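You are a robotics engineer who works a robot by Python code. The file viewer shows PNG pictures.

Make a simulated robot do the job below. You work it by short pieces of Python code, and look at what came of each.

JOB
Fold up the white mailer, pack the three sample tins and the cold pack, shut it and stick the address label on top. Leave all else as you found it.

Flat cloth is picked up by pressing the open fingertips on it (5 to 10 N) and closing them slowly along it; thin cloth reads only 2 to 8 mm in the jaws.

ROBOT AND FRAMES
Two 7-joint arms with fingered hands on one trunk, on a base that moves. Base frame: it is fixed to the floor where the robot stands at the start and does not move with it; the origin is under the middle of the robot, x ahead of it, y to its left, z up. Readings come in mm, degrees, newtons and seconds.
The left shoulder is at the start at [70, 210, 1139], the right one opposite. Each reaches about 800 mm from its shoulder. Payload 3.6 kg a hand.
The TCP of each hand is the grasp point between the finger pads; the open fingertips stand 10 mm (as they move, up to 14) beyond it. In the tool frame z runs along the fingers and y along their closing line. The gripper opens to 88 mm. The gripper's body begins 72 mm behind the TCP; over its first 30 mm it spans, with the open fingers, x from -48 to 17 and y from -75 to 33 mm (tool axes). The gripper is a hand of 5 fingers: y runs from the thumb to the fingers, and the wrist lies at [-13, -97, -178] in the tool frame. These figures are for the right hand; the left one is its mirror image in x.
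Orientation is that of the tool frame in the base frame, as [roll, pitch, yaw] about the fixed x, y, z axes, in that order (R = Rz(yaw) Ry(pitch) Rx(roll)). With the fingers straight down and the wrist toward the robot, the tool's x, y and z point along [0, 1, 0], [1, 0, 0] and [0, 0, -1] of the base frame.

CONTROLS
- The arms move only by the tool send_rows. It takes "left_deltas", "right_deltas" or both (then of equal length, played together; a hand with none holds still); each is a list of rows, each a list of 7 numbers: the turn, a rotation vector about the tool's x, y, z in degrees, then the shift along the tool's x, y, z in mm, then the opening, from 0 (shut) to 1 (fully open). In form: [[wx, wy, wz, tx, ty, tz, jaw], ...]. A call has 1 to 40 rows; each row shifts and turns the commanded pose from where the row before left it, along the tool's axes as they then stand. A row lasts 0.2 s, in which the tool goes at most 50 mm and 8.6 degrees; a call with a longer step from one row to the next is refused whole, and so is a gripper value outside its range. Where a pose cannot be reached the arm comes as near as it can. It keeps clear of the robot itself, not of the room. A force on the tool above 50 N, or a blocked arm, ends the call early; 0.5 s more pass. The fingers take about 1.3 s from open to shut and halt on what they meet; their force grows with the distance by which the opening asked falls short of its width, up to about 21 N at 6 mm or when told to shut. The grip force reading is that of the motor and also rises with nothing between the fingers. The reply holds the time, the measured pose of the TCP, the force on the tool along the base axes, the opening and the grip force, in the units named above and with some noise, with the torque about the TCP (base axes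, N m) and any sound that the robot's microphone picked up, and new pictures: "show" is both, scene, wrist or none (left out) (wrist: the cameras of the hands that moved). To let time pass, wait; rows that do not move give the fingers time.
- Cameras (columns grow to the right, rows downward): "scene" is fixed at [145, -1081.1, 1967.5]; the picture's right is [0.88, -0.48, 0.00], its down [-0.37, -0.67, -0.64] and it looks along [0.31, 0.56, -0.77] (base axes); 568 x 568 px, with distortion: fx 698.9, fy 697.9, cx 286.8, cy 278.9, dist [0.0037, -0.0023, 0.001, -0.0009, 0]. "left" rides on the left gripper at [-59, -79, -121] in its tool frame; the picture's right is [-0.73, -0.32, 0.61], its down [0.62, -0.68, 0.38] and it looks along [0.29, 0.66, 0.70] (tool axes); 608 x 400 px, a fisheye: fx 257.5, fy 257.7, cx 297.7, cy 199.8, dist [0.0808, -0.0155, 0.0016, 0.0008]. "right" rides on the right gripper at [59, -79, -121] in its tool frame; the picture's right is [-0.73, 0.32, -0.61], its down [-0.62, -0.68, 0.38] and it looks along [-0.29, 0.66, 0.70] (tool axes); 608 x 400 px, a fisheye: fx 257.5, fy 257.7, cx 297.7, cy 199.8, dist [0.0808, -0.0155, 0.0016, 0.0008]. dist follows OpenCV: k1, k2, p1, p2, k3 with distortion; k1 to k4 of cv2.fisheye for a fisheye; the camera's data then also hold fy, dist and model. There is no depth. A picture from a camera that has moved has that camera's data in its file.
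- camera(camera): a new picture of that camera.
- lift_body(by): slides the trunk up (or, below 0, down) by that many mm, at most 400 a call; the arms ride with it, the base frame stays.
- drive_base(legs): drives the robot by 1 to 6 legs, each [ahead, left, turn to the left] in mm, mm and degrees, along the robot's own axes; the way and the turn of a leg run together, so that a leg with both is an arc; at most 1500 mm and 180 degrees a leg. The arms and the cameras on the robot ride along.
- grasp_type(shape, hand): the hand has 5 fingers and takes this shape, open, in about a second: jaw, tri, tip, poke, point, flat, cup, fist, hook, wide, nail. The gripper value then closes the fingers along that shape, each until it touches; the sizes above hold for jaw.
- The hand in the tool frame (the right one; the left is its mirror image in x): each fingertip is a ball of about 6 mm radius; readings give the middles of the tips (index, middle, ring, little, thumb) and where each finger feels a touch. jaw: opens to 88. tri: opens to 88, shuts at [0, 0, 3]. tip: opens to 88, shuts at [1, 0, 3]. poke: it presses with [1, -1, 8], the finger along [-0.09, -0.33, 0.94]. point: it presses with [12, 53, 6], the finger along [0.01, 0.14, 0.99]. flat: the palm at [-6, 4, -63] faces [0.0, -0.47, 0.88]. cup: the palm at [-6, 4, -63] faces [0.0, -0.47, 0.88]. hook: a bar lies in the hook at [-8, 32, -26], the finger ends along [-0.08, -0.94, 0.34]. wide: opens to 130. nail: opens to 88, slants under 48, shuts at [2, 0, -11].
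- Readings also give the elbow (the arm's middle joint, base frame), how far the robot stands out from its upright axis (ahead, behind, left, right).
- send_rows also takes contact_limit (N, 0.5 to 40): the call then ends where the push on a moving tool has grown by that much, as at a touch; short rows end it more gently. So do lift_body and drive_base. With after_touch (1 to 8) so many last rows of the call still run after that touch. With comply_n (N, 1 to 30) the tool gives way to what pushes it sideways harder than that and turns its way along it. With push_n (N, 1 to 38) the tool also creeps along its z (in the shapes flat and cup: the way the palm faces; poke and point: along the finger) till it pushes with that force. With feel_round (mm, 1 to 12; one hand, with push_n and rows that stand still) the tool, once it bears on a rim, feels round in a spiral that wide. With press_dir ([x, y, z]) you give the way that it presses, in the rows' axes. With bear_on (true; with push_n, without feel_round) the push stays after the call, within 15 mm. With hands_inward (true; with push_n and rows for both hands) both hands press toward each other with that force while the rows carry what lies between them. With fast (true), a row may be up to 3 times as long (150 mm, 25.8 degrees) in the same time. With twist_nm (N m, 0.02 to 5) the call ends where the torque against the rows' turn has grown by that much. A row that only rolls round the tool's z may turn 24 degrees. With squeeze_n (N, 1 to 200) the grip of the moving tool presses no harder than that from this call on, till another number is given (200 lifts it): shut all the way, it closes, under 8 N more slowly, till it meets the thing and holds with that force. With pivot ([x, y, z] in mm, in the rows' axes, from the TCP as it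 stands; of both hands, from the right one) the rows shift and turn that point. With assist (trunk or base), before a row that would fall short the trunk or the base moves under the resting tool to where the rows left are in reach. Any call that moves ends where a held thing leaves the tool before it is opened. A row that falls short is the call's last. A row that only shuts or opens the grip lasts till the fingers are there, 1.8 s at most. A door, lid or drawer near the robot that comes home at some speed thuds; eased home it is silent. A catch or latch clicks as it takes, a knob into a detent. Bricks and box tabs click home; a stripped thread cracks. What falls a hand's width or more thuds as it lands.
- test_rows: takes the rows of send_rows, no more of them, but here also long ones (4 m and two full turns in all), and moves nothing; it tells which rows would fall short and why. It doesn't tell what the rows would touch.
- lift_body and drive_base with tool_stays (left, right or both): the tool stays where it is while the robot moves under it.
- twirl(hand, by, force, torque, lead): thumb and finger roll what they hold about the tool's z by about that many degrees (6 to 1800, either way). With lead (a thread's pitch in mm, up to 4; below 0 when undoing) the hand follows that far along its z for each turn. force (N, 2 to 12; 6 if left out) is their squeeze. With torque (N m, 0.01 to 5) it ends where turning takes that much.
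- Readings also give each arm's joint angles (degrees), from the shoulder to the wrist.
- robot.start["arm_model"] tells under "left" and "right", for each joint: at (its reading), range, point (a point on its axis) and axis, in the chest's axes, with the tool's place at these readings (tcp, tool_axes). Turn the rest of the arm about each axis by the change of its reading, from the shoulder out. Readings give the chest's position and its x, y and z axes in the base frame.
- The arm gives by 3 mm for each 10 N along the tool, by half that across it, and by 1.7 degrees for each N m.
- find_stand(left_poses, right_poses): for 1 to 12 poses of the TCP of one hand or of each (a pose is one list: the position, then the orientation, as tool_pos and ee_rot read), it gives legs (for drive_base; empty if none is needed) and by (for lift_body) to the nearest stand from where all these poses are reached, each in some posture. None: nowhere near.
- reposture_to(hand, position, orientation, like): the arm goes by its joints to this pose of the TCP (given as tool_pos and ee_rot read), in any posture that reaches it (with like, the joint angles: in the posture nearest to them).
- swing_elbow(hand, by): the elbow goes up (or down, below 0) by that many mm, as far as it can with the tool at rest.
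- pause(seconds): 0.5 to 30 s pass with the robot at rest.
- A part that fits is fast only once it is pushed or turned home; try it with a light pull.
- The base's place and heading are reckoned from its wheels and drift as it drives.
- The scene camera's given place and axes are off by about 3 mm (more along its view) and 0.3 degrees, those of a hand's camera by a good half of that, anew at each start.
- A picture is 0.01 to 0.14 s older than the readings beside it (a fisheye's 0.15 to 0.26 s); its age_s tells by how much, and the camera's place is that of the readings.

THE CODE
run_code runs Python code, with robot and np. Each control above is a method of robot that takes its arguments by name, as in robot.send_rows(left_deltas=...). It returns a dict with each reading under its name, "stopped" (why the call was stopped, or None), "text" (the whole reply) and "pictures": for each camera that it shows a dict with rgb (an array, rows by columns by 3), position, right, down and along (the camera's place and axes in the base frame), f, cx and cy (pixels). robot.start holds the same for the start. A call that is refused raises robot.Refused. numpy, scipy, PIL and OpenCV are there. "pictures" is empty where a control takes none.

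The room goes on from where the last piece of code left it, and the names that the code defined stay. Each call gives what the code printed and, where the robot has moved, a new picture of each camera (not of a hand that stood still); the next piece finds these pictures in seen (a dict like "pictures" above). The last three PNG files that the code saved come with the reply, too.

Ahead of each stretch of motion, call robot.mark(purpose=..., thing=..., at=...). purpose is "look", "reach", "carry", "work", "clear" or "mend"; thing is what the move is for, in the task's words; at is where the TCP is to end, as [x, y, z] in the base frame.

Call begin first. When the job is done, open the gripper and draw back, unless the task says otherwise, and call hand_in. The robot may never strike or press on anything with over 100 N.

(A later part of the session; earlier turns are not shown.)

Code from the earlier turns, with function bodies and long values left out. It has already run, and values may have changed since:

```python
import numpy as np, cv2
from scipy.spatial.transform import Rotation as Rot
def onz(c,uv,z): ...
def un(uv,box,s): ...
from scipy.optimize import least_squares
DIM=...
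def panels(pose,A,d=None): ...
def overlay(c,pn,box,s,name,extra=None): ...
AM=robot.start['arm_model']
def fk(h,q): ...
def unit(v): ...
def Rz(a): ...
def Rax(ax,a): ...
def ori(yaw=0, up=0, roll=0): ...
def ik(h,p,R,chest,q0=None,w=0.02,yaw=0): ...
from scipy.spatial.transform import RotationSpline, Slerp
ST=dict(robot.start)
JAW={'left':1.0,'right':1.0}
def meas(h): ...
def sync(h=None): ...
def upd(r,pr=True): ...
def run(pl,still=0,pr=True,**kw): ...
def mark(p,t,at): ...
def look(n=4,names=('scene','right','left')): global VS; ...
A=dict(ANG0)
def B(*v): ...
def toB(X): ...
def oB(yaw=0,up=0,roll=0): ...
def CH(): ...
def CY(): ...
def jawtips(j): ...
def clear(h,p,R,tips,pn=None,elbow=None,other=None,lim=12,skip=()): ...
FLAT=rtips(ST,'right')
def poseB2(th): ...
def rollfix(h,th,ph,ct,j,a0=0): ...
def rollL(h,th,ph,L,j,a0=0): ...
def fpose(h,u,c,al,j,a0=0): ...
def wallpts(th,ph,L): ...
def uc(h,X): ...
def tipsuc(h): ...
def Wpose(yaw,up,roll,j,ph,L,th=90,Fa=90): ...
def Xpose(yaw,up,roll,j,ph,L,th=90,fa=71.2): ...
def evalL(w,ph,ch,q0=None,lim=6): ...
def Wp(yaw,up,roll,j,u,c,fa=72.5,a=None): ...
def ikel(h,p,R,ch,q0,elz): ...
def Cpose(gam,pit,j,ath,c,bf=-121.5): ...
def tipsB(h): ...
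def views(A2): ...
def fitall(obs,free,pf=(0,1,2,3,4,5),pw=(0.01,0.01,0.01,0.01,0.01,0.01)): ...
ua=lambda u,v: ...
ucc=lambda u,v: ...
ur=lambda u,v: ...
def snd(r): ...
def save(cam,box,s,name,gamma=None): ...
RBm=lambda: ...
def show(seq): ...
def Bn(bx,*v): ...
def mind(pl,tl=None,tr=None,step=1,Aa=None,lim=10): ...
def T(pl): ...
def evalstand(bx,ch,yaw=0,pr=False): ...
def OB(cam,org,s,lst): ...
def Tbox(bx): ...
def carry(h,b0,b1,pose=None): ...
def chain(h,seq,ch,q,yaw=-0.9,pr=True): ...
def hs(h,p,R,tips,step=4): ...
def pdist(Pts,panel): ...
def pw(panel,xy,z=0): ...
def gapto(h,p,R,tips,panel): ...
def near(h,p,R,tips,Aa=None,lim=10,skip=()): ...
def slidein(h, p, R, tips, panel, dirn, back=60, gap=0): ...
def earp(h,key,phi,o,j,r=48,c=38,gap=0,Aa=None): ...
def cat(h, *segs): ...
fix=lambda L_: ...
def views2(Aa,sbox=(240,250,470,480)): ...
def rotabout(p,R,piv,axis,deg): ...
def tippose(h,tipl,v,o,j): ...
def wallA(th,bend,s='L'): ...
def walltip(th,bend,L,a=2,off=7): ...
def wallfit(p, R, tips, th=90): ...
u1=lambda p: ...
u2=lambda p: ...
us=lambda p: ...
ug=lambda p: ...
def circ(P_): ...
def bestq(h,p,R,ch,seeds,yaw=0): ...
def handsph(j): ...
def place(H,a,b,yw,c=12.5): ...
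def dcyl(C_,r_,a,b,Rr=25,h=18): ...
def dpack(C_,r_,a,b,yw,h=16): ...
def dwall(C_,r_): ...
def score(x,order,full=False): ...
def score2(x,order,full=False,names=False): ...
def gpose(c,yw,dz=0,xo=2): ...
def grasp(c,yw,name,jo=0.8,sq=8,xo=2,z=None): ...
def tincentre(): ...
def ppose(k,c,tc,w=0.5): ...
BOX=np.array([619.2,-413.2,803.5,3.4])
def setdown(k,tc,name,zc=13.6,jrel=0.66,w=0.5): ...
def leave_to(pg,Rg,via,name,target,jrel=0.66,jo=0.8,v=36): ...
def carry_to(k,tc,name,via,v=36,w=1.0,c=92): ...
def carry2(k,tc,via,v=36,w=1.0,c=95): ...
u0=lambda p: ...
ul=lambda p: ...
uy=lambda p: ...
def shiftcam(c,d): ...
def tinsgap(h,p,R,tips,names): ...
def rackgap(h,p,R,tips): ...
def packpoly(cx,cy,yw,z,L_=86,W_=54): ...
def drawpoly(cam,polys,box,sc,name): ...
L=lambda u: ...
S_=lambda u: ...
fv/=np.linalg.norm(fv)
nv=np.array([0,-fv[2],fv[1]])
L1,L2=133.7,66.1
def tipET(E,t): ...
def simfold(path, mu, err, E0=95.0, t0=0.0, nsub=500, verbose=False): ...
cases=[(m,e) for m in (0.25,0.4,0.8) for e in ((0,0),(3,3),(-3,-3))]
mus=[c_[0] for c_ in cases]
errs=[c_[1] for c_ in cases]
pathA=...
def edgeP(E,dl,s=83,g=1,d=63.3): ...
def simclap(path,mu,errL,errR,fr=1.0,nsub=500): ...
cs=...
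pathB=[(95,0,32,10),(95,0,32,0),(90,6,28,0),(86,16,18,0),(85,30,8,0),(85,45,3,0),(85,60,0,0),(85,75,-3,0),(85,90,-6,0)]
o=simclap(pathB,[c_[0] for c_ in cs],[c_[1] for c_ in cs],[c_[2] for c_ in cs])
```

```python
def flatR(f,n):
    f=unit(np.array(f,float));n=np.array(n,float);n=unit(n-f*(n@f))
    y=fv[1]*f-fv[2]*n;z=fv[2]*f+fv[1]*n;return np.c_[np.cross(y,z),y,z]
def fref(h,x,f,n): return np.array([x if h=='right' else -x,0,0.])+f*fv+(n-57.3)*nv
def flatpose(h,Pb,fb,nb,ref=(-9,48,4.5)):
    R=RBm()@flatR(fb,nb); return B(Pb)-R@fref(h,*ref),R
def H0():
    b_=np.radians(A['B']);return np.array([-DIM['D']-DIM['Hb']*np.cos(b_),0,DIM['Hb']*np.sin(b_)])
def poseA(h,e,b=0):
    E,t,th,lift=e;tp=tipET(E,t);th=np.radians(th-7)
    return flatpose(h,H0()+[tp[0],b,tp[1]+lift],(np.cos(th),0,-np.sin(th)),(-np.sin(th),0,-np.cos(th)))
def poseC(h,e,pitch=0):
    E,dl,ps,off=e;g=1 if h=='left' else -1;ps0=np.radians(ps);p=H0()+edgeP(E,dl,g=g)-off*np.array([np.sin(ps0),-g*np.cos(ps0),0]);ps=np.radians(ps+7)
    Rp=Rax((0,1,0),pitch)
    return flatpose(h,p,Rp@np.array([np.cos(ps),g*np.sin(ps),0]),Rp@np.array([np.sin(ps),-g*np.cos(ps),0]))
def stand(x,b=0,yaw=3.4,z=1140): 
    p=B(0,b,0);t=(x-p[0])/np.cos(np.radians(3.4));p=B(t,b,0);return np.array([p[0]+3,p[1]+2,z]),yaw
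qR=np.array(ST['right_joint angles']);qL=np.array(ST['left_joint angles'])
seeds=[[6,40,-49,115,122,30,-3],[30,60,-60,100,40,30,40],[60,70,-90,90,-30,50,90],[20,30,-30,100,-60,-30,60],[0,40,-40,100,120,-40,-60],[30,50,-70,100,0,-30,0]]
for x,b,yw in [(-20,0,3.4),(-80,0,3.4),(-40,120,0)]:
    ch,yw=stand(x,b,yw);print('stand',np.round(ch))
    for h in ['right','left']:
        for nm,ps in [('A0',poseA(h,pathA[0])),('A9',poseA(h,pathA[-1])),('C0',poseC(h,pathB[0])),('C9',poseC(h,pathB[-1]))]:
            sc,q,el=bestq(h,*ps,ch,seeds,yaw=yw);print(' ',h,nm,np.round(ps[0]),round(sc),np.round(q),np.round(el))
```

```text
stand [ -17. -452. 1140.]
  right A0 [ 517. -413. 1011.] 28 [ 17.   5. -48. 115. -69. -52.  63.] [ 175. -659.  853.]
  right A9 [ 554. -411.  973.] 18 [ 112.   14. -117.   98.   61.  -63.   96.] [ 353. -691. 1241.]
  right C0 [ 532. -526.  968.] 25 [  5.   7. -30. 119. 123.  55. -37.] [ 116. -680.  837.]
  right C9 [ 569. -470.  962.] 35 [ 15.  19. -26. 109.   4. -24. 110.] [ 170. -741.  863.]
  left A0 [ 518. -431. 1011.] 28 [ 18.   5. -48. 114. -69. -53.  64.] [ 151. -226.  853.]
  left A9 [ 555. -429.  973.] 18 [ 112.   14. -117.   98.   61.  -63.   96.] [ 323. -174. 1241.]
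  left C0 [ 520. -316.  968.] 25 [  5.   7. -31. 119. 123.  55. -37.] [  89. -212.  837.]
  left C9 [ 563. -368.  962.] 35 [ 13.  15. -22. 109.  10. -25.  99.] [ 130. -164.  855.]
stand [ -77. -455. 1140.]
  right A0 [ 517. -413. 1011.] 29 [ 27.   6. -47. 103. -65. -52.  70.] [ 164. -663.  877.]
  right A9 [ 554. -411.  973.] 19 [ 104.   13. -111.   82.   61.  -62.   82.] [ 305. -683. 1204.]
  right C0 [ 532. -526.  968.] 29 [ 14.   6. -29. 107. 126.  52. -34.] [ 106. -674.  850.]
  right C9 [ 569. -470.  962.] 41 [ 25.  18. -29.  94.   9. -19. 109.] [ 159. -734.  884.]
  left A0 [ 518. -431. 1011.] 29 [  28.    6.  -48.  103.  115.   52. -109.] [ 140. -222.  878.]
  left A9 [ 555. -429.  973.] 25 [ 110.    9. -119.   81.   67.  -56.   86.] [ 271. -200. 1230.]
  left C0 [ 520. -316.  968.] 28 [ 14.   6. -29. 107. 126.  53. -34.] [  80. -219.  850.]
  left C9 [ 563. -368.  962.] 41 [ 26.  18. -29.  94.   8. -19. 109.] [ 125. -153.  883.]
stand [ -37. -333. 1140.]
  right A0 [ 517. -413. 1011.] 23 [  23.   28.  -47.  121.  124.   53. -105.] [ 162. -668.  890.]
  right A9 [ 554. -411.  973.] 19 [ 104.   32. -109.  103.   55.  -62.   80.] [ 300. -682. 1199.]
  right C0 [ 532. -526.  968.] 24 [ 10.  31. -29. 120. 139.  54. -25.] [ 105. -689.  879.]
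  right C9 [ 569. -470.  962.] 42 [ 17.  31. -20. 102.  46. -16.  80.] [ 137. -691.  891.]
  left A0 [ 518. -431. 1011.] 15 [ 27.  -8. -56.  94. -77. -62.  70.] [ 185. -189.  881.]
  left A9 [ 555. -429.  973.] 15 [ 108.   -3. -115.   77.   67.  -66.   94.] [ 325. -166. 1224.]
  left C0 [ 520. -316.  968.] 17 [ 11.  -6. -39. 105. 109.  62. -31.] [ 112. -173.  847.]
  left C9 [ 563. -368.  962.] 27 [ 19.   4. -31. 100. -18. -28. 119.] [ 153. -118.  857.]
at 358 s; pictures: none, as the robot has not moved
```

```python
def lidP(E,s,off=0,b=0):
    E=np.radians(E); return H0()+np.array([s*np.cos(E)-off*np.sin(E),b,s*np.sin(E)+off*np.cos(E)])
def tuckP(E,t,s,off=0,b=0):
    e=np.radians(E-t); return lidP(E,L1,0,b)+np.array([s*np.cos(e)-off*np.sin(e),0,s*np.sin(e)+off*np.cos(e)])
def poseLow(h,E,pitch,pit0=0,E0=85,sg=95):
    p,R=poseC(h,pathB[-1],pit0); g=1 if h=='left' else -1
    G0=B(lidP(E0,sg,0,g*104.5));G1=B(lidP(E,sg,0,g*104.5));Rr=Rax(RBm()[:,1],pitch-pit0)
    return G1+Rr@(p-G0),Rr@R
def poseT(E,t,up,j=0.85,s=45,b=0,h='left',yaw=0):
    R=oB(yaw,up,0);tp=jawtips(j)[1]*np.array([-1 if h=='left' else 1,1,1]);return B(tuckP(E,t,s,7,b))-R@tp,R
def poseStop(pit=25,c=48,gap=0,b=0,toe=-10):
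    Rp=Rax((0,1,0),pit);ps=np.radians(toe)
    return flatpose('right',(-DIM['D']-c*np.cos(np.radians(A['B']))-7-gap,b,c),Rp@np.array([np.cos(ps),-np.sin(ps),0]),Rp@np.array([np.sin(ps),np.cos(ps),0]),ref=(-8.7,70.4,0.6))
def interp(seq,n=4):
    out=[]
    for (p0,R0),(p1,R1) in zip(seq[:-1],seq[1:]):
        k=max(1,int(max(np.linalg.norm(p1-p0)/35,np.degrees(Rot.from_matrix(R0.T@R1).magnitude())/8)));sl_=Slerp([0,1],Rot.from_matrix([R0,R1]))
        out+=[(p0+(p1-p0)*t_,sl_(t_).as_matrix(),t_==1) for t_ in np.linspace(0,1,k+1)[1:]]
    return out
def chain2(h,seq,names,ch,yw,q):
    it=iter(names[1:]);q=np.array(q,float);q,_,_,_=ik(h,*seq[0],ch,q0=q,yaw=yw);mx=0;mm=99;em=0
    for p,R,key in interp(seq):
        q2,e,m,el=ik(h,p,R,ch,q0=q,yaw=yw);mx=max(mx,np.abs(q2-q).max());mm=min(mm,m);em=max(em,e);q=q2
        if key: print('   ',next(it),np.round(q).astype(int).tolist(),'step %.0f margin %.0f err %.0f'%(mx,mm,em),np.round(el));mx=0;mm=99;em=0
def moved(ps,ch,yw):
    Rr=Rz(yw-CY());return ch+Rr@(ps[0]-CH()),Rr@ps[1]
P1=(np.array([700,-90,975.]),ori(-10,35,0))
for x,b,yw,z in [(-50,0,3.4,1140),(-50,0,3.4,1260)]:
    ch,yw=stand(x,b,yw,z);print('stand',np.round(ch))
    sq=[moved(P1,ch,yw),poseA('left',pathA[0]),poseA('left',pathA[5]),poseA('left',pathA[-1]),poseA('left',(95,40,0,40),b=40),poseC('left',pathB[0]),poseC('left',pathB[4]),poseC('left',pathB[-1]),poseLow('left',60,25),poseLow('left',35,20),poseT(45,57,15),poseT(25,97,-10)]
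    print(' left',np.round(sq[0][0]));chain2('left',sq,'P1 A0 A5 A9 up C0 C4 C9 L60 L35 T0 T1'.split(),ch,yw,[60,40,-80,90,70,-30,30])
    sq=[moved(meas('right'),ch,yw),poseC('right',pathB[0]),poseC('right',pathB[4]),poseC('right',pathB[-1]),poseLow('right',60,25),poseLow('right',35,20),poseStop()]
    print(' right',np.round(sq[0][0]));chain2('right',sq,'P C0 C4 C9 L60 L35 stop'.split(),ch,yw,qR)
```

```text
stand [ -47. -453. 1140.]
 left [ 462. -215.  973.]
    A0 [22, 5, -47, 109, -68, -51, 66] step 17 margin 10 err 0 [ 142. -228.  862.]
    A5 [32, -13, -29, 105, -27, -78, 24] step 15 margin 3 err 0 [ 193. -312.  904.]
    A9 [34, -23, -15, 94, -24, -81, 12] step 9 margin 0 err 32 [ 197. -355.  925.]
    up [30, -15, -23, 116, -27, -80, 13] step 8 margin 0 err 19 [ 184. -319.  899.]
    C0 [6, -1, -24, 113, -57, -47, 138] step 12 margin 4 err 0 [  70. -250.  838.]
    C4 [10, 9, -17, 111, -12, -29, 112] step 25 margin 26 err 0 [  86. -193.  846.]
    C9 [19, 15, -24, 102, 11, -22, 101] step 23 margin 38 err 0 [ 126. -163.  866.]
    L60 [31, 16, -27, 96, 24, -49, 106] step 10 margin 32 err 0 [ 182. -155.  899.]
    L35 [33, 14, -28, 84, 25, -36, 100] step 13 margin 37 err 0 [ 189. -166.  901.]
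    T0 [94, 10, -103, 70, 46, -59, 79] step 11 margin 22 err 0 [ 314. -198. 1154.]
    T1 [87, -8, -96, 25, 77, -63, 38] step 23 margin 15 err 0 [ 312. -294. 1120.]
 right [ 439. -798.  962.]
    C0 [9, 5, -28, 114, 125, 52, -37] step 28 margin 19 err 0 [ 107. -669.  841.]
    C4 [30, 38, -51, 111, 146, 44, -12] step 21 margin 18 err 0 [ 189. -822.  929.]
    C9 [52, 42, -76, 102, 142, 35, 11] step 24 margin 22 err 0 [ 245. -829.  994.]
    L60 [109, 23, -145, 96, 164, 34, 63] step 29 margin 0 err 0 [ 320. -749. 1211.]
    L35 [90, 29, -124, 85, 160, 30, 46] step 21 margin 4 err 0 [ 320. -772. 1125.]
    stop [80, 32, -117, 112, 162, 45, 32] step 7 margin 2 err 0 [ 309. -785. 1081.]
stand [ -47. -453. 1260.]
 left [ 462. -215. 1093.]
    A0 [16, 7, -50, 92, -89, -50, 95] step 19 margin 12 err 0 [ 114. -221.  971.]
    A5 [25, -2, -38, 98, -30, -65, 42] step 18 margin 16 err 0 [ 160. -260.  992.]
    A9 [34, -8, -30, 85, -12, -81, 31] step 6 margin 0 err 0 [ 203. -285. 1025.]
    up [19, -2, -31, 111, -28, -65, 31] step 11 margin 5 err 0 [ 133. -257.  979.]
    C0 [1, -1, -23, 94, -82, -37, 170] step 14 margin 2 err 0 [  43. -252.  954.]
    C4 [4, 2, -12, 92, -21, -5, 114] step 41 margin 10 err 0 [  58. -229.  956.]
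    C9 [15, 13, -27, 82, 6, 0, 102] step 27 margin 36 err 0 [ 109. -176.  976.]
    L60 [24, 13, -28, 81, 25, -30, 98] step 11 margin 36 err 0 [ 153. -173.  996.]
    L35 [31, 13, -34, 64, 33, -14, 92] step 17 margin 36 err 0 [ 182. -178. 1012.]
    T0 [72, 7, -89, 61, 24, -57, 75] step 7 margin 24 err 0 [ 301. -213. 1163.]
    T1 [72, -14, -80, 11, 56, -49, 34] step 22 margin 9 err 12 [ 292. -326. 1174.]
 right [ 439. -798. 1082.]
    C0 [5, 7, -30, 95, 104, 45, -7] step 80 margin 11 err 0 [  85. -679.  957.]
    C4 [12, 22, -35, 92, 114, 23, 2] step 11 margin 37 err 0 [ 126. -754.  982.]
    C9 [20, 21, -38, 82, 96, 9, 23] step 21 margin 44 err 0 [ 160. -744.  992.]
    L60 [73, 31, -114, 81, 155, 29, 39] step 32 margin 9 err 0 [ 304. -778. 1170.]
    L35 [60, 26, -97, 64, 136, 21, 43] step 19 margin 28 err 0 [ 288. -752. 1112.]
    stop [51, 30, -99, 92, 142, 33, 29] step 8 margin 22 err 0 [ 256. -774. 1080.]
at 358 s; pictures: none, as the robot has not moved
```

```python
def swivel(h,q):
    T_,P_=fk(h,q);S,E_,W=P_[1],P_[3],P_[5];u=unit(W-S);d=unit(np.array([0,0,-1.])+u*u[2]);o=np.cross(u,d)*(1 if h=='left' else -1)
    if o[1]*(1 if h=='left' else -1)<0: o=-o
    e=E_-S;return np.degrees(np.arctan2(e@o,e@d))
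def iksw(h,p,R,ch,yw,sw,br):
    pc=Rz(-yw)@(np.array(p)-ch);Rc=Rz(-yw)@R;rg=np.array(AM[h]['range'])
    def f(q):
        T_,_=fk(h,q);return np.r_[T_[:3,3]-pc,np.degrees(Rot.from_matrix(T_[:3,:3].T@Rc).as_rotvec())*3,(swivel(h,q)-sw)*2]
    q0=np.array([15+sw*0.7,25,-25-sw*0.7,90,40,40*br,40.]);s=least_squares(f,q0,max_nfev=40,xtol=1e-4,ftol=1e-4);q=s.x.copy()
    if np.sign(q[5])!=br: q[5]*=-1;q[4]+=180;q[6]+=180
    q[[4,6]]=(q[[4,6]]+180)%360-180
    return q,np.linalg.norm(s.fun[:6]),np.minimum(q-rg[:,0],rg[:,1]-q).min()
print('now',swivel('left',qL),swivel('right',qR))
def table(h,br,items,ch,yw,sws=(20,45,70,95,115)):
    for nm,ps in items:
        o=''
        for sw in sws:
            q,e,m=iksw(h,*ps,ch,yw,sw,br);o+=' | %3.0f (%4.0f %3.0f %4.0f)'%(m if e<2 else -99,*q[4:])
        print('  %-5s'%nm,o)
def poseStop(pit=25,c=48,gap=0,b=0,toe=-10,roll=0):
    Rp=Rz(-toe)@Rax((0,1,0),pit)@Rax((1,0,0),-roll)
    return flatpose('right',(-DIM['D']-c*np.cos(np.radians(A['B']))-7-gap,b,c),Rp@np.array([1,0,0.]),Rp@np.array([0,1,0.]),ref=(-8.7,70.4,0.6))
for x,z in [(0,1140),(0,1220)]:
    ch,yw=stand(x,0,3.4,z);print('stand',np.round(ch),'left')
    table('left',-1,[('A0',poseA('left',pathA[0],b=30)),('A5',poseA('left',pathA[5],b=30)),('A9',poseA('left',pathA[-1],b=30)),('C0',poseC('left',pathB[0])),('C9',poseC('left',pathB[-1])),('L60',poseLow('left',60,25)),('L35',poseLow('left',35,15)),('T0',poseT(45,57,15)),('T1',poseT(25,97,-10))],ch,yw)
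    print('right')
    table('right',1,[('C0',poseC('right',pathB[0])),('C9',poseC('right',pathB[-1])),('L60',poseLow('right',60,25)),('L35',poseLow('right',35,15)),('stop',poseStop()),('st45',poseStop(20,roll=45,toe=-20))],ch,yw)
```

```text
now 102.58397049630473 96.15841841984874
stand [   3. -450. 1140.] left
  A0     |  23 ( -67 -53   63) |   8 ( -61 -73   73) | -11 ( -51 -92   86) | -26 ( -37 -107  102) | -35 ( -21 -116  119)
  A5     |  -8 ( -21 -89   33) | -14 (  -8 -95   54) | -14 (   6 -95   76) |  -9 (  19 -90   98) |  -3 (  27 -84  114)
  A9     | -25 (  -3 -106   32) | -22 (  17 -103   53) | -13 (  35 -94   71) |   1 (  48 -80   86) |  14 (  57 -67   97)
  C0     |  16 ( -57 -65  149) |  -2 ( -50 -83  163) | -17 ( -38 -98  179) | -28 ( -22 -109 -161) | -33 (  -6 -114 -142)
  C9     |  31 (   9 -26   99) |  25 ( -21 -28  147) |  -7 ( -37 -39 -179) |  17 ( -40 -52 -155) |  18 ( -38 -63 -140)
  L60    |  25 (  20 -56  103) |  32 (  19 -49  127) |  17 (  13 -43  155) |  -1 (   3 -40 -173) |  21 (  -6 -40 -147)
  L35    |  35 (  20 -36   95) |  42 (   8 -31  130) |   5 (  -9 -31  167) |  13 ( -21 -36 -159) |  22 ( -25 -42 -137)
  T0     |  -4 (  -8 -85   33) |  -4 (   9 -85   51) |   1 (  25 -80   67) |  11 (  39 -70   83) |  20 (  49 -61   94)
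  T1     |  -9 (   7 -90   30) |  -5 (  29 -86   42) |   2 (  49 -79   52) |  13 (  69 -68   58) |  23 (  85 -58   61)
right
  C0     |  17 ( 124  64  -31) |  -1 ( 131  82  -17) | -17 ( 142  98   -1) | -28 ( 157 109   19) | -33 ( 173 114   38)
  C9     |  -5 (-169  26  -83) |   4 ( 160  27  -34) |  21 ( 143  38    1) |  24 ( 140  51   25) |  18 ( 141  62   40)
  L60    |   5 (-159  56  -78) |   4 (-160  48  -53) |  -2 (-166  42  -25) | -13 (-177  39    7) | -10 ( 174  39   33)
  L35    |   5 (-159  36  -86) |  -8 (-172  31  -51) |  -7 ( 171  31  -13) |   5 ( 159  36   21) |  10 ( 154  42   44)
  stop   |  -6 (-170  49  -71) | -15 (-179  47  -41) |  -8 ( 172  48  -11) |  -1 ( 165  53   18) |   1 ( 163  58   39)
  st45   |   6 (-158  66 -127) |   6 (-158  57 -103) |   2 (-162  50  -77) |  -7 (-171  45  -47) | -15 ( 179  43  -22)
stand [   3. -450. 1220.] left
  A0     |  30 ( -82 -51   82) |  10 ( -71 -71   88) | -10 ( -59 -91   96) | -26 ( -43 -107  110) | -36 ( -27 -117  124)
  A5     |   4 ( -25 -77   40) |  -4 ( -16 -85   60) |  -8 (  -5 -89   82) |  -7 (   8 -88  103) |  -3 (  17 -84  120)
  A9     | -13 (  -5 -94   35) | -12 (  11 -93   55) |  -6 (  26 -87   74) |   5 (  38 -76   91) |  16 (  46 -65  104)
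  C0     |   6 ( -68 -59  166) |  -4 ( -58 -77  176) | -13 ( -45 -94 -171) | -26 ( -29 -107 -154) | -31 ( -12 -112 -137)
  C9     |  37 (   8 -11   98) |  -1 ( -51 -20  173) |  10 ( -57 -36 -162) |  26 ( -54 -52 -146) |  17 ( -47 -64 -134)
  L60    |  36 (  20 -42   99) |  43 (  12 -36  129) |   9 (  -0 -34  163) |   9 ( -13 -36 -163) |  21 ( -19 -41 -139)
  L35    |  34 (  25 -22   88) |  33 (  -6 -18  139) |  -3 ( -31 -24 -175) |  27 ( -38 -34 -145) |  23 ( -38 -43 -128)
  T0     |   6 ( -10 -75   37) |   5 (   4 -76   55) |   9 (  18 -72   72) |  15 (  31 -66   88) |  23 (  40 -58  100)
  T1     |   2 (   6 -79   31) |   5 (  26 -76   42) |  11 (  46 -70   52) |  21 (  65 -60   59) |  24 (  81 -52   62)
right
  C0     |  23 ( 112  58  -14) |   4 ( 122  77   -4) | -12 ( 134  93    9) | -25 ( 151 106   26) | -31 ( 167 112   43)
  C9     |  -4 (-168  10  -86) |  34 ( 130  19   -7) |  42 ( 122  35   18) |  29 ( 126  52   34) |  17 ( 132  64   46)
  L60    |   5 (-159  42  -82) |  -3 (-167  36  -52) | -16 (-180  33  -18) |  -3 ( 167  36   17) |   4 ( 160  40   41)
  L35    |  10 (-154  22  -94) | -12 ( 176  18  -42) |  15 ( 149  24    5) |  23 ( 141  34   35) |  22 ( 142  43   52)
  stop   |  -8 (-172  34  -72) |  -6 ( 170  34  -34) |   7 ( 157  40   -1) |  12 ( 152  49   26) |  12 ( 152  57   45)
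  st45   |   5 (-159  51 -131) |   0 (-164  44 -104) |  -9 (-173  39  -73) | -10 ( 174  39  -40) |  -2 ( 166  42  -15)
at 358 s; pictures: none, as the robot has not moved
```

```python
def wallgap(h,p,R,tips):
    C_,r_,n_=hs(h,p,R,tips);Cb=np.array([toB(x) for x in C_]);g=1 if h=='left' else -1
    q=np.abs(np.c_[Cb[:,0],Cb[:,1]-g*111,Cb[:,2]-37])-[71,4,37.5];d=np.linalg.norm(np.maximum(q,0),axis=1)+np.minimum(q.max(1),0)-r_;i=d.argmin();return '%s %.0f'%(n_[i],d[i])
for pit0 in (0,15):
    for pit in (15,25,35):
        print(pit0,pit,[wallgap('left',*poseLow('left',E,pit,pit0),FLAT) for E in (60,50,45,40,35,30)])
def poseA(h,e,b=0,yaw=0):
    E,t,th,lift=e;tp=tipET(E,t);Rp=Rax((0,1,0),th)@Rz(yaw)@Rax((0,1,0),-7)
    return flatpose(h,H0()+[tp[0],b,tp[1]+lift],Rp@np.array([1,0,0.]),Rp@np.array([0,0,-1.]))
pathA=[(97,0,-35,8),(95,0,-35,0),(90,2,-32,0),(84,5,-25,-1),(83,15,-12,-1),(85,30,0,0),(86,45,8,0),(87,60,13,0),(88,75,16,0),(89,92,19,0)]
o=simfold(pathA,mus,errs)
for j_,c_ in enumerate(cases): print(c_,' | '.join('%.0f %.0f u%.0f'%tuple(r_[:3]) for r_ in o[2:,j_]))
for x,z in [(-30,1200),(-30,1250)]:
    ch,yw=stand(x,0,3.4,z);print('stand',np.round(ch),'left')
    table('left',-1,[('A0',poseA('left',pathA[0],20,-15)),('A5',poseA('left',pathA[5],20,-15)),('A9',poseA('left',pathA[-1],20,-15)),('C0',poseC('left',pathB[0],15)),('C9',poseC('left',pathB[-1],15)),('L60',poseLow('left',60,30,15)),('L40',poseLow('left',40,25,15)),('T0',poseT(45,57,20)),('T1',poseT(25,97,-5))],ch,yw,sws=(5,20,45,70,95))
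```

```text
0 15 ['t3 8', 't3 -2', 't3 -6', 't3 -10', 't3 -10', 't3 -10']
0 25 ['t3 2', 't3 -6', 't3 -10', 't3 -10', 't3 -10', 't3 -10']
0 35 ['t3 -2', 't3 -9', 't3 -10', 't3 -10', 't3 -10', 't3 -10']
15 15 ['t3 23', 't3 14', 't3 8', 't3 2', 't3 -5', 't3 -10']
15 25 ['t3 16', 't3 6', 't3 1', 't3 -5', 't3 -10', 't3 -10']
15 35 ['t3 10', 't3 1', 't3 -5', 't3 -8', 't3 -10', 't3 -10']
(0.25, (0, 0)) 84 5 u1 | 80 7 u2 | 80 17 u4 | 83 37 u3 | 85 56 u3 | 86 72 u3 | 87 90 u3
(0.25, (3, 3)) 84 4 u-5 | 81 6 u-5 | 80 12 u-5 | 83 31 u-5 | 86 51 u-5 | 88 69 u-5 | 89 87 u-5
(0.25, (-3, -3)) 83 5 u7 | 79 8 u10 | 78 19 u15 | 81 40 u15 | 82 58 u15 | 83 74 u15 | 84 91 u15
(0.4, (0, 0)) 84 5 u1 | 81 8 u1 | 81 19 u1 | 84 38 u1 | 86 56 u1 | 87 72 u1 | 89 90 u1
(0.4, (3, 3)) 84 4 u-5 | 81 6 u-5 | 80 12 u-5 | 83 31 u-5 | 86 52 u-5 | 88 69 u-5 | 90 87 u-5
(0.4, (-3, -3)) 83 5 u7 | 80 11 u8 | 82 25 u8 | 84 43 u7 | 85 60 u7 | 86 76 u7 | 87 93 u7
(0.8, (0, 0)) 84 5 u0 | 81 9 u1 | 82 19 u1 | 84 38 u0 | 86 56 u0 | 87 72 u0 | 89 90 u0
(0.8, (3, 3)) 84 4 u-5 | 81 6 u-6 | 80 13 u-5 | 83 31 u-5 | 86 52 u-5 | 88 69 u-6 | 90 87 u-6
(0.8, (-3, -3)) 84 7 u5 | 82 14 u5 | 83 26 u5 | 85 44 u5 | 86 61 u5 | 87 76 u5 | 88 93 u4
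stand [ -27. -452. 1200.] left
  A0     |  26 ( -59 -16   50) |  31 ( -66 -27   66) |  31 ( -65 -47   80) |  16 ( -58 -65   92) |  -2 ( -49 -83  106)
  A5     |  20 (  -7 -61   10) |  18 (  -6 -63   25) |  17 (  -3 -64   48) |  16 (  -0 -65   72) |  16 (   2 -65   96)
  A9     |   4 (   1 -77   11) |   5 (   7 -76   24) |   9 (  16 -72   44) |  16 (  23 -65   65) |  24 (  28 -57   86)
  C0     |  21 ( -45 -60  131) |  12 ( -42 -69  141) |  -1 ( -34 -82  158) | -11 ( -22 -92  177) | -17 (  -7 -98 -162)
  C9     |  25 (  22 -41   80) |  36 (  17 -37   98) |  39 (   3 -33  133) |   3 ( -12 -35  169) |  13 ( -23 -41 -159)
  L60    |  24 (  22 -56   86) |  30 (  24 -51   99) |  38 (  25 -43  122) |  23 (  21 -36  149) |  -5 (   9 -31 -177)
  L40    |  23 (  25 -44   79) |  33 (  26 -40   93) |  47 (  22 -32  120) |  18 (  11 -27  154) |   4 (  -5 -26 -168)
  T0     |  10 ( -21 -65   28) |  13 ( -13 -68   38) |  11 (   0 -70   55) |  13 (  14 -68   71) |  19 (  27 -62   88)
  T1     |   7 (  -8 -73   25) |   8 (   4 -73   31) |  10 (  24 -71   41) |  16 (  43 -65   50) |  24 (  62 -57   57)
stand [ -27. -452. 1250.] left
  A0     |  27 ( -97 -14   88) |  37 ( -87 -26   87) |  35 ( -76 -46   92) |  16 ( -66 -65  100) |  -2 ( -54 -83  110)
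  A5     |  22 (  -8 -52   12) |  27 (  -9 -54   27) |  24 (  -9 -57   52) |  20 (  -8 -61   76) |  18 (  -5 -63  100)
  A9     |  13 (   0 -68   12) |  13 (   5 -68   24) |  16 (  12 -65   46) |  21 (  17 -60   67) |  27 (  20 -54   89)
  C0     |  26 ( -51 -53  140) |  18 ( -47 -63  149) |   4 ( -39 -77  165) |  -7 ( -27 -88 -177) | -14 ( -12 -95 -158)
  C9     |  25 (  27 -32   74) |  36 (  18 -28   95) |  34 (  -5 -25  138) |  -7 ( -24 -31  179) |  20 ( -33 -40 -152)
  L60    |  24 (  24 -47   82) |  34 (  25 -43   96) |  46 (  23 -35  122) |  19 (  14 -30  153) |   2 (  -1 -28 -170)
  L40    |  23 (  30 -36   73) |  32 (  29 -31   89) |  45 (  20 -24  120) |  11 (   1 -21  161) |  15 ( -19 -24 -157)
  T0     |  11 ( -23 -58   32) |  18 ( -16 -61   42) |  17 (  -3 -64   58) |  18 (   9 -63   75) |  22 (  21 -59   91)
  T1     |   7 (  -9 -64   26) |  11 (   3 -64   32) |  17 (  22 -62   41) |  20 (  42 -58   49) |  20 (  62 -51   56)
at 358 s; pictures: none, as the robot has not moved
```

```python
p,R=meas('left'); mark('clear','cold pack',p+np.array([0,0,100]))
r=upd(robot.lift_body(by=100)); snd(r); sync()
look(3)
pn=panels(BOX,A)
overlay(VS['left'],pn,(0,0,608,400),2,'c.png'); overlay(VS['right'],pn,(60,50,360,290),4,'b.png')
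print(CH(),CY())
```

```text
t 360.1 stopped: None []
  l [633.9, -458.4, 912.1] [179.8, -0.1, 1.3] F [-0.2, -0.7, -0.8] T [-0.01, 0.05, 0.0] op 61.3 0.1 q [  84.    2. -111.   77.  102.  -32.  -21.]
  r [638.9, -669.3, 1063.0] [158.9, 0.0, 161.2] F [0.6, -0.2, 0.7] T [0.03, 0.0, 0.0] op 69.1 0.0 q [  96.   82. -105.   86.  -30.   67.   94.]
[]
[ 176.4 -294.6 1237.3] -0.4010639059667059
at 360 s; pictures: scene, right, left, c.png, b.png
```

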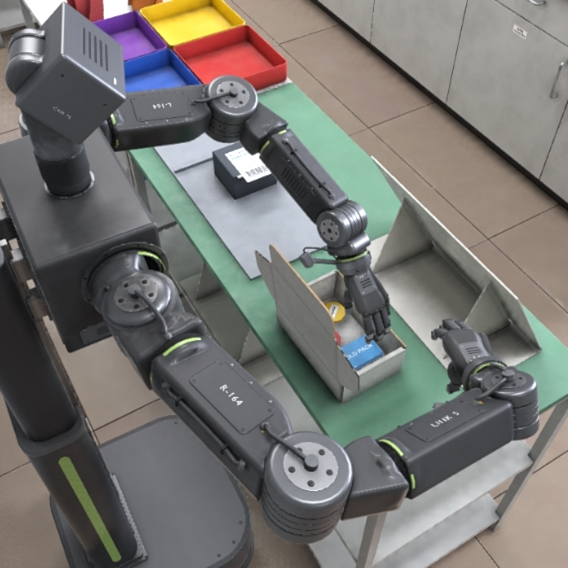

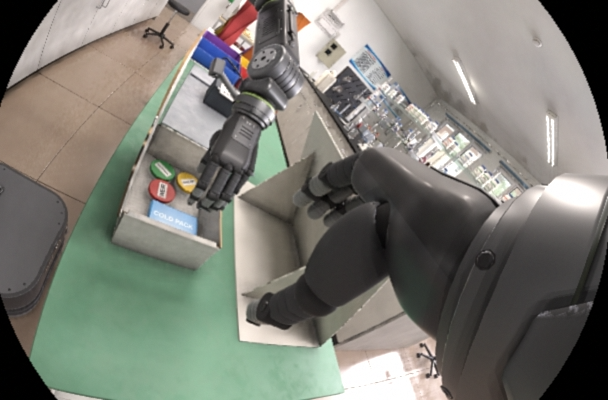

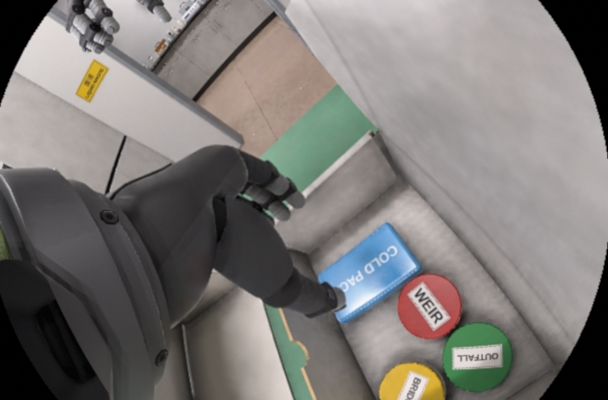

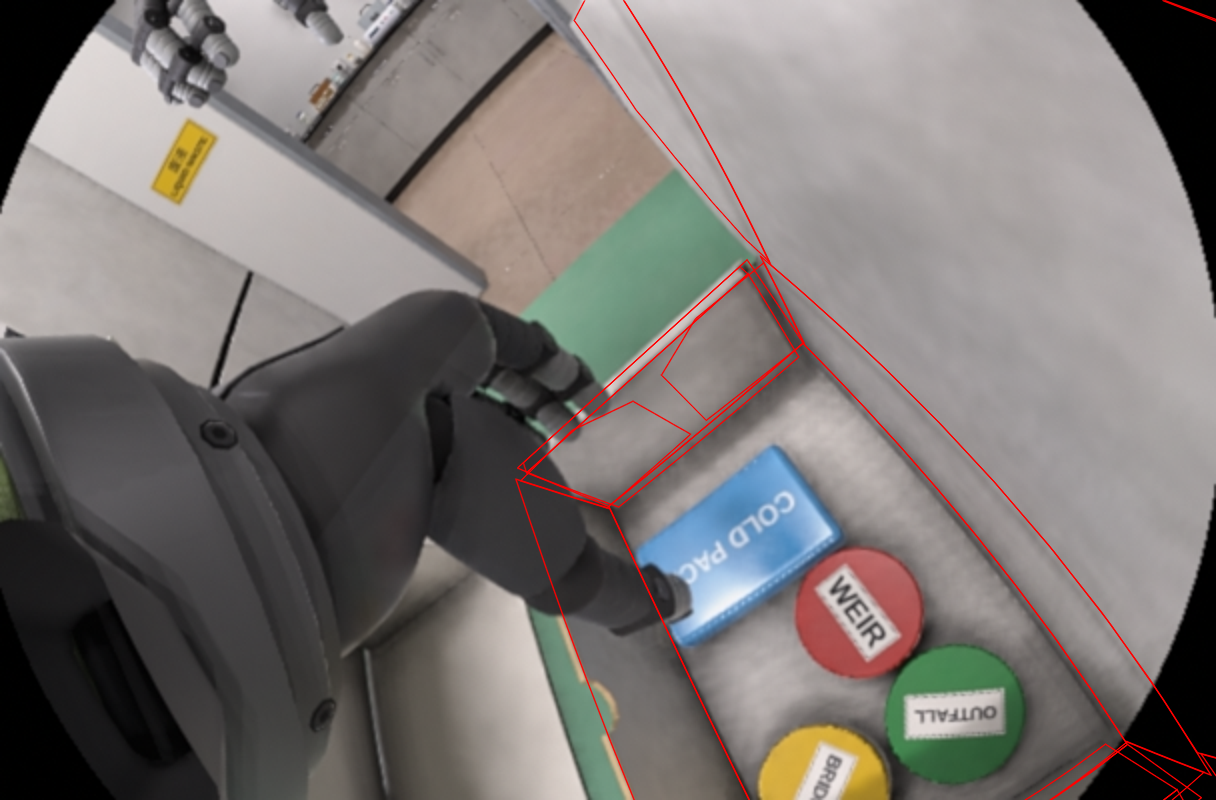

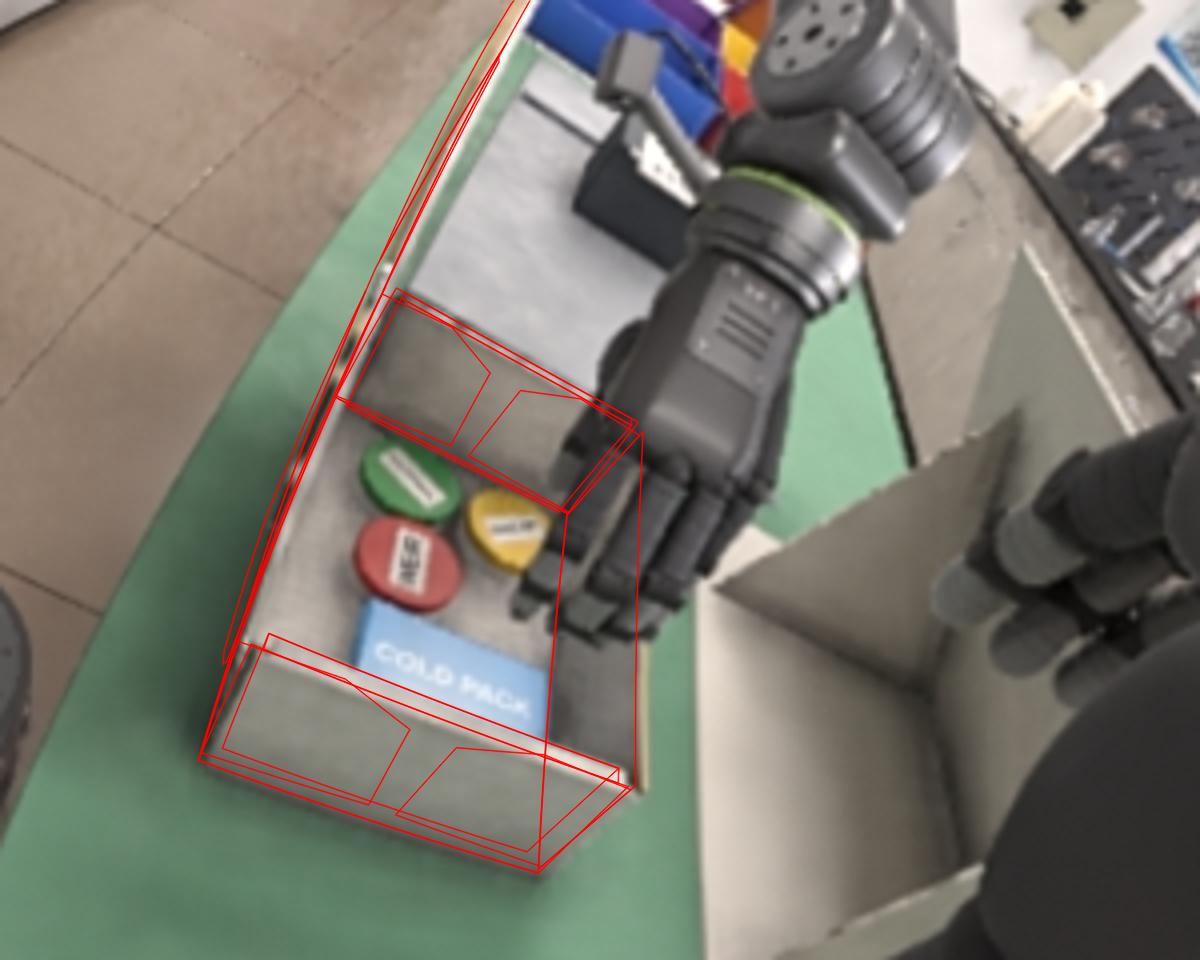

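```python
c=VS['left']; LPK=VS['left']; RPK=VS['right']; SPK=VS['scene']
print([np.round(toB(onz(c,un(u,(0,0),2),816.5)),1).tolist() for u in [(637,553),(684,644),(775,447),(838,527)]])
print('front floor edge',[np.round(toB(onz(c,un(u,(0,0),2),803.5)),1).tolist() for u in [(690,680),(720,745)]])
sync(); JAW['left']=0.69
P1=(np.array([655,-110,1060.]),ori(-15,48,0))
wp=[(np.array([645,-400,945.]),ori(-86,2,0),0.8),(np.array([670,-250,1000.]),ori(-62,14,0),1.0),(np.array([668,-150,1040.]),ori(-32,34,0),1.0),(P1[0],P1[1],1.0)]
pl=cat('left',(wp,42,7.5)); print(len(pl['left']),T(pl))
q=ST['left_joint angles']
for e in pl['left']:
    q,er,m,el=ik('left',e[0],e[1],CH(),q0=np.array(q,float),yaw=CY())
    print(np.round(e[0]),np.round(q),round(m),clear('left',e[0],e[1],jawtips(e[2]),panels(BOX,A),elbow=el,lim=40,skip=('rack',)),rackgap('left',e[0],e[1],jawtips(e[2])))
```

```text
[[60.2, -72.1, 13.0], [58.7, -20.0, 13.0], [-26.1, -71.5, 13.0], [-27.3, -23.7, 13.0]]
front floor edge [[70.1, -6.8, 0.0], [70.8, 26.6, 0.0]]
test 15 rows: every row is in reach
left fingertips at the last pose, as now bent (base frame): [[677.0, -122.0, 1086.0], [681.0, -107.0, 1086.0], [683.0, -94.0, 1088.0], [678.0, -79.0, 1096.0], [630.0, -104.0, 1031.0]]
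15 True
[ 636. -446.  920.] [ 73.   7. -93.  79.  86. -46. -19.] 30 ['lid-cam 38', 'tuck-cam 28'] wrist 119
[ 641. -419.  935.] [ 72.  13. -90.  85.  85. -48. -18.] 33 ['tuck-cam 34'] wrist 119
[ 649. -382.  953.] [ 73.  21. -88.  92.  83. -47. -15.] 34 [] palm 122
[ 657. -343.  968.] [ 71.  29. -85.  99.  79. -45.  -9.] 36 [] palm 110
[ 665. -304.  981.] [ 69.  37. -81. 105.  76. -44.  -5.] 37 [] f3 99
[ 670. -265.  994.] [ 66.  45. -78. 110.  73. -42.  -1.] 34 [] f3 89
[ 670. -237. 1005.] [ 62.  51. -73. 115.  67. -39.   6.] 29 [] f3 85
[ 670. -216. 1013.] [ 56.  56. -68. 120.  57. -37.  15.] 24 [] t3 84
[ 669. -195. 1021.] [ 49.  60. -62. 125.  46. -35.  25.] 19 [] t3 85
[ 669. -174. 1030.] [ 42.  63. -56. 128.  34. -34.  36.] 16 [] t2 91
[ 668. -153. 1038.] [ 33.  65. -48. 131.  22. -34.  47.] 13 [] t1 103
[ 666. -138. 1045.] [ 22.  65. -40. 134.   9. -36.  57.] 10 [] t1 115
[ 661. -125. 1052.] [ 12.  64. -32. 137.  -4. -39.  64.] 7 [] t0 130
[ 657. -115. 1058.] [  4.  61. -26. 139. -13. -41.  67.] 5 [] t0 143
[ 655. -110. 1060.] [  0.  59. -23. 140. -16. -41.  67.] 4 [] t0 149
at 360 s; pictures: scene
```

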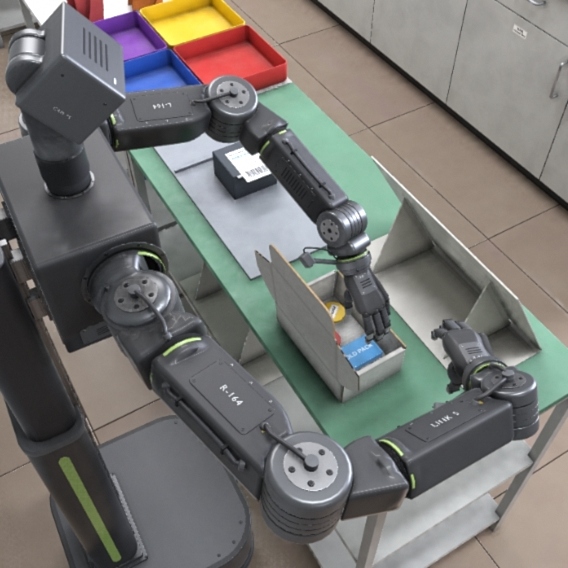

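```python
P1=(np.array([682,-125,1035.]),ori(-15,48,0))
wp=[(np.array([646,-400,942.]),ori(-86,2,0),0.8),(np.array([676,-255,990.]),ori(-62,14,0),1.0),(np.array([684,-160,1022.]),ori(-32,34,0),1.0),(P1[0],P1[1],1.0)]
pl=cat('left',(wp,42,7.5)); assert T(pl)
print([rackgap('left',e[0],e[1],jawtips(e[2])) for e in pl['left']])
mark('clear','cold pack',P1[0])
r=run(pl,still=1)
print(swivel('left',np.array(ST['left_joint angles'])),ST['left_elbow'],CH(),ST['robot x, y, heading'])
```

```text
test 15 rows: every row is in reach
left fingertips at the last pose, as now bent (base frame): [[704.0, -137.0, 1061.0], [708.0, -122.0, 1061.0], [710.0, -109.0, 1063.0], [705.0, -94.0, 1071.0], [657.0, -119.0, 1006.0]]
['wrist 119', 'wrist 118', 'wrist 120', 'palm 109', 'f3 97', 'f3 85', 'f3 79', 'f3 75', 't3 74', 't2 78', 't2 85', 't1 94', 't0 103', 't0 111', 't0 115']
t 363.8 stopped: None ["left joints allow a turn about the tool's z of: [260.0, -70.0]"]
  l [678.9, -124.9, 1036.8] [132.0, 0.1, 75.4] F [-0.8, 0.8, 0.4] T [-0.02, -0.02, -0.02] op 83.4 0.1 q [ 37.  67. -66. 134. -30. -50.  93.]
  r [638.7, -668.5, 1063.3] [158.9, 0.0, 161.2] F [0.6, -0.4, -0.6] T [0.0, -0.01, 0.01] op 69.1 0.0 q [  96.   82. -104.   86.  -30.   67.   95.]
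   err left [-3.1  0.1  1.8] 0.4 deg
83.41667016590344 [346.2, 187.8, 1125.5] [ 176.2 -293.1 1235.3] [173.2, -293.3, -0.7]
at 364 s; pictures: scene, left
```

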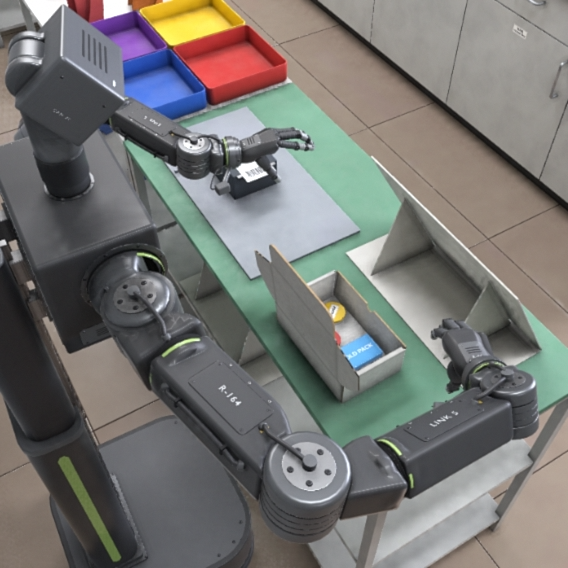

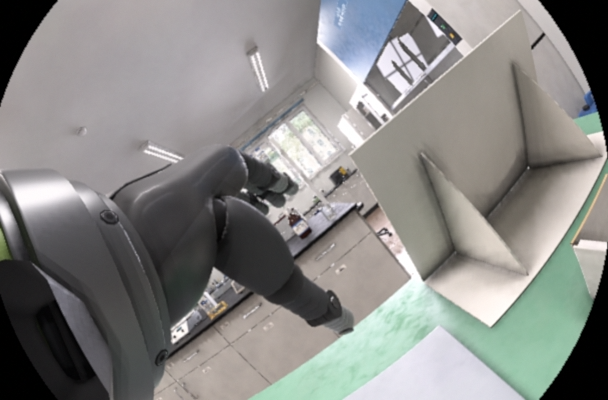

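```python
ch,yw=stand(-30,0,3.4,1235)
mark('reach','white mailer lid',moved(meas('left'),ch,3.4)[0])
r=upd(robot.drive_base(legs=[[-205,-158,4.1]])); snd(r); print(ST['robot x, y, heading'],CH(),CY())
if not r['stopped']:
    r=upd(robot.grasp_type(shape='flat',hand='left'),False); r=upd(robot.grasp_type(shape='flat',hand='right'))
sync(); JAW['left']=1.0; JAW['right']=1.0
look(4)
views2({})
print(ST['left_fingertips'],ST['right_fingertips'])
```

```text
t 366.1 stopped: None []
  l [469.2, -251.9, 1037.3] [132.0, 0.0, 80.1] F [-0.9, 0.9, -0.4] T [0.0, 0.01, -0.01] op 83.4 0.1 q [ 37.  67. -66. 134. -30. -50.  93.]
  r [472.1, -797.4, 1063.5] [158.9, 0.2, 165.6] F [0.5, 0.2, 0.9] T [0.04, 0.0, 0.04] op 69.1 0.1 q [  96.   82. -104.   86.  -30.   67.   95.]
[]
[-20.4, -453.8, 4.4] [ -19.4 -458.9 1234.4] 4.25544203453584
t 367.9 stopped: None []
  l [469.2, -251.0, 1037.0] [132.0, 0.1, 80.0] F [0.7, -0.4, 0.4] T [-0.01, -0.02, 0.01] op 80.7 0.1 q [ 37.  67. -66. 134. -30. -50.  93.]
  r [473.5, -795.4, 1064.2] [158.9, 0.1, 165.7] F [-0.8, -0.1, -0.5] T [-0.01, 0.01, -0.01] op 80.7 0.0 q [  96.   82. -104.   86.  -30.   67.   95.]
[[-11.0, 81.4, -21.1], [9.1, 88.1, -16.5], [27.0, 80.8, -19.8], [46.0, 63.4, -28.0], [-35.1, 47.5, -39.6]] [[9.8, 77.4, -15.3], [-8.7, 83.7, -11.4], [-26.0, 76.3, -14.8], [-44.6, 60.7, -26.7], [40.8, 43.4, -38.0]]
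at 368 s; pictures: scene, right, left, a.png, b.png, c.png
```

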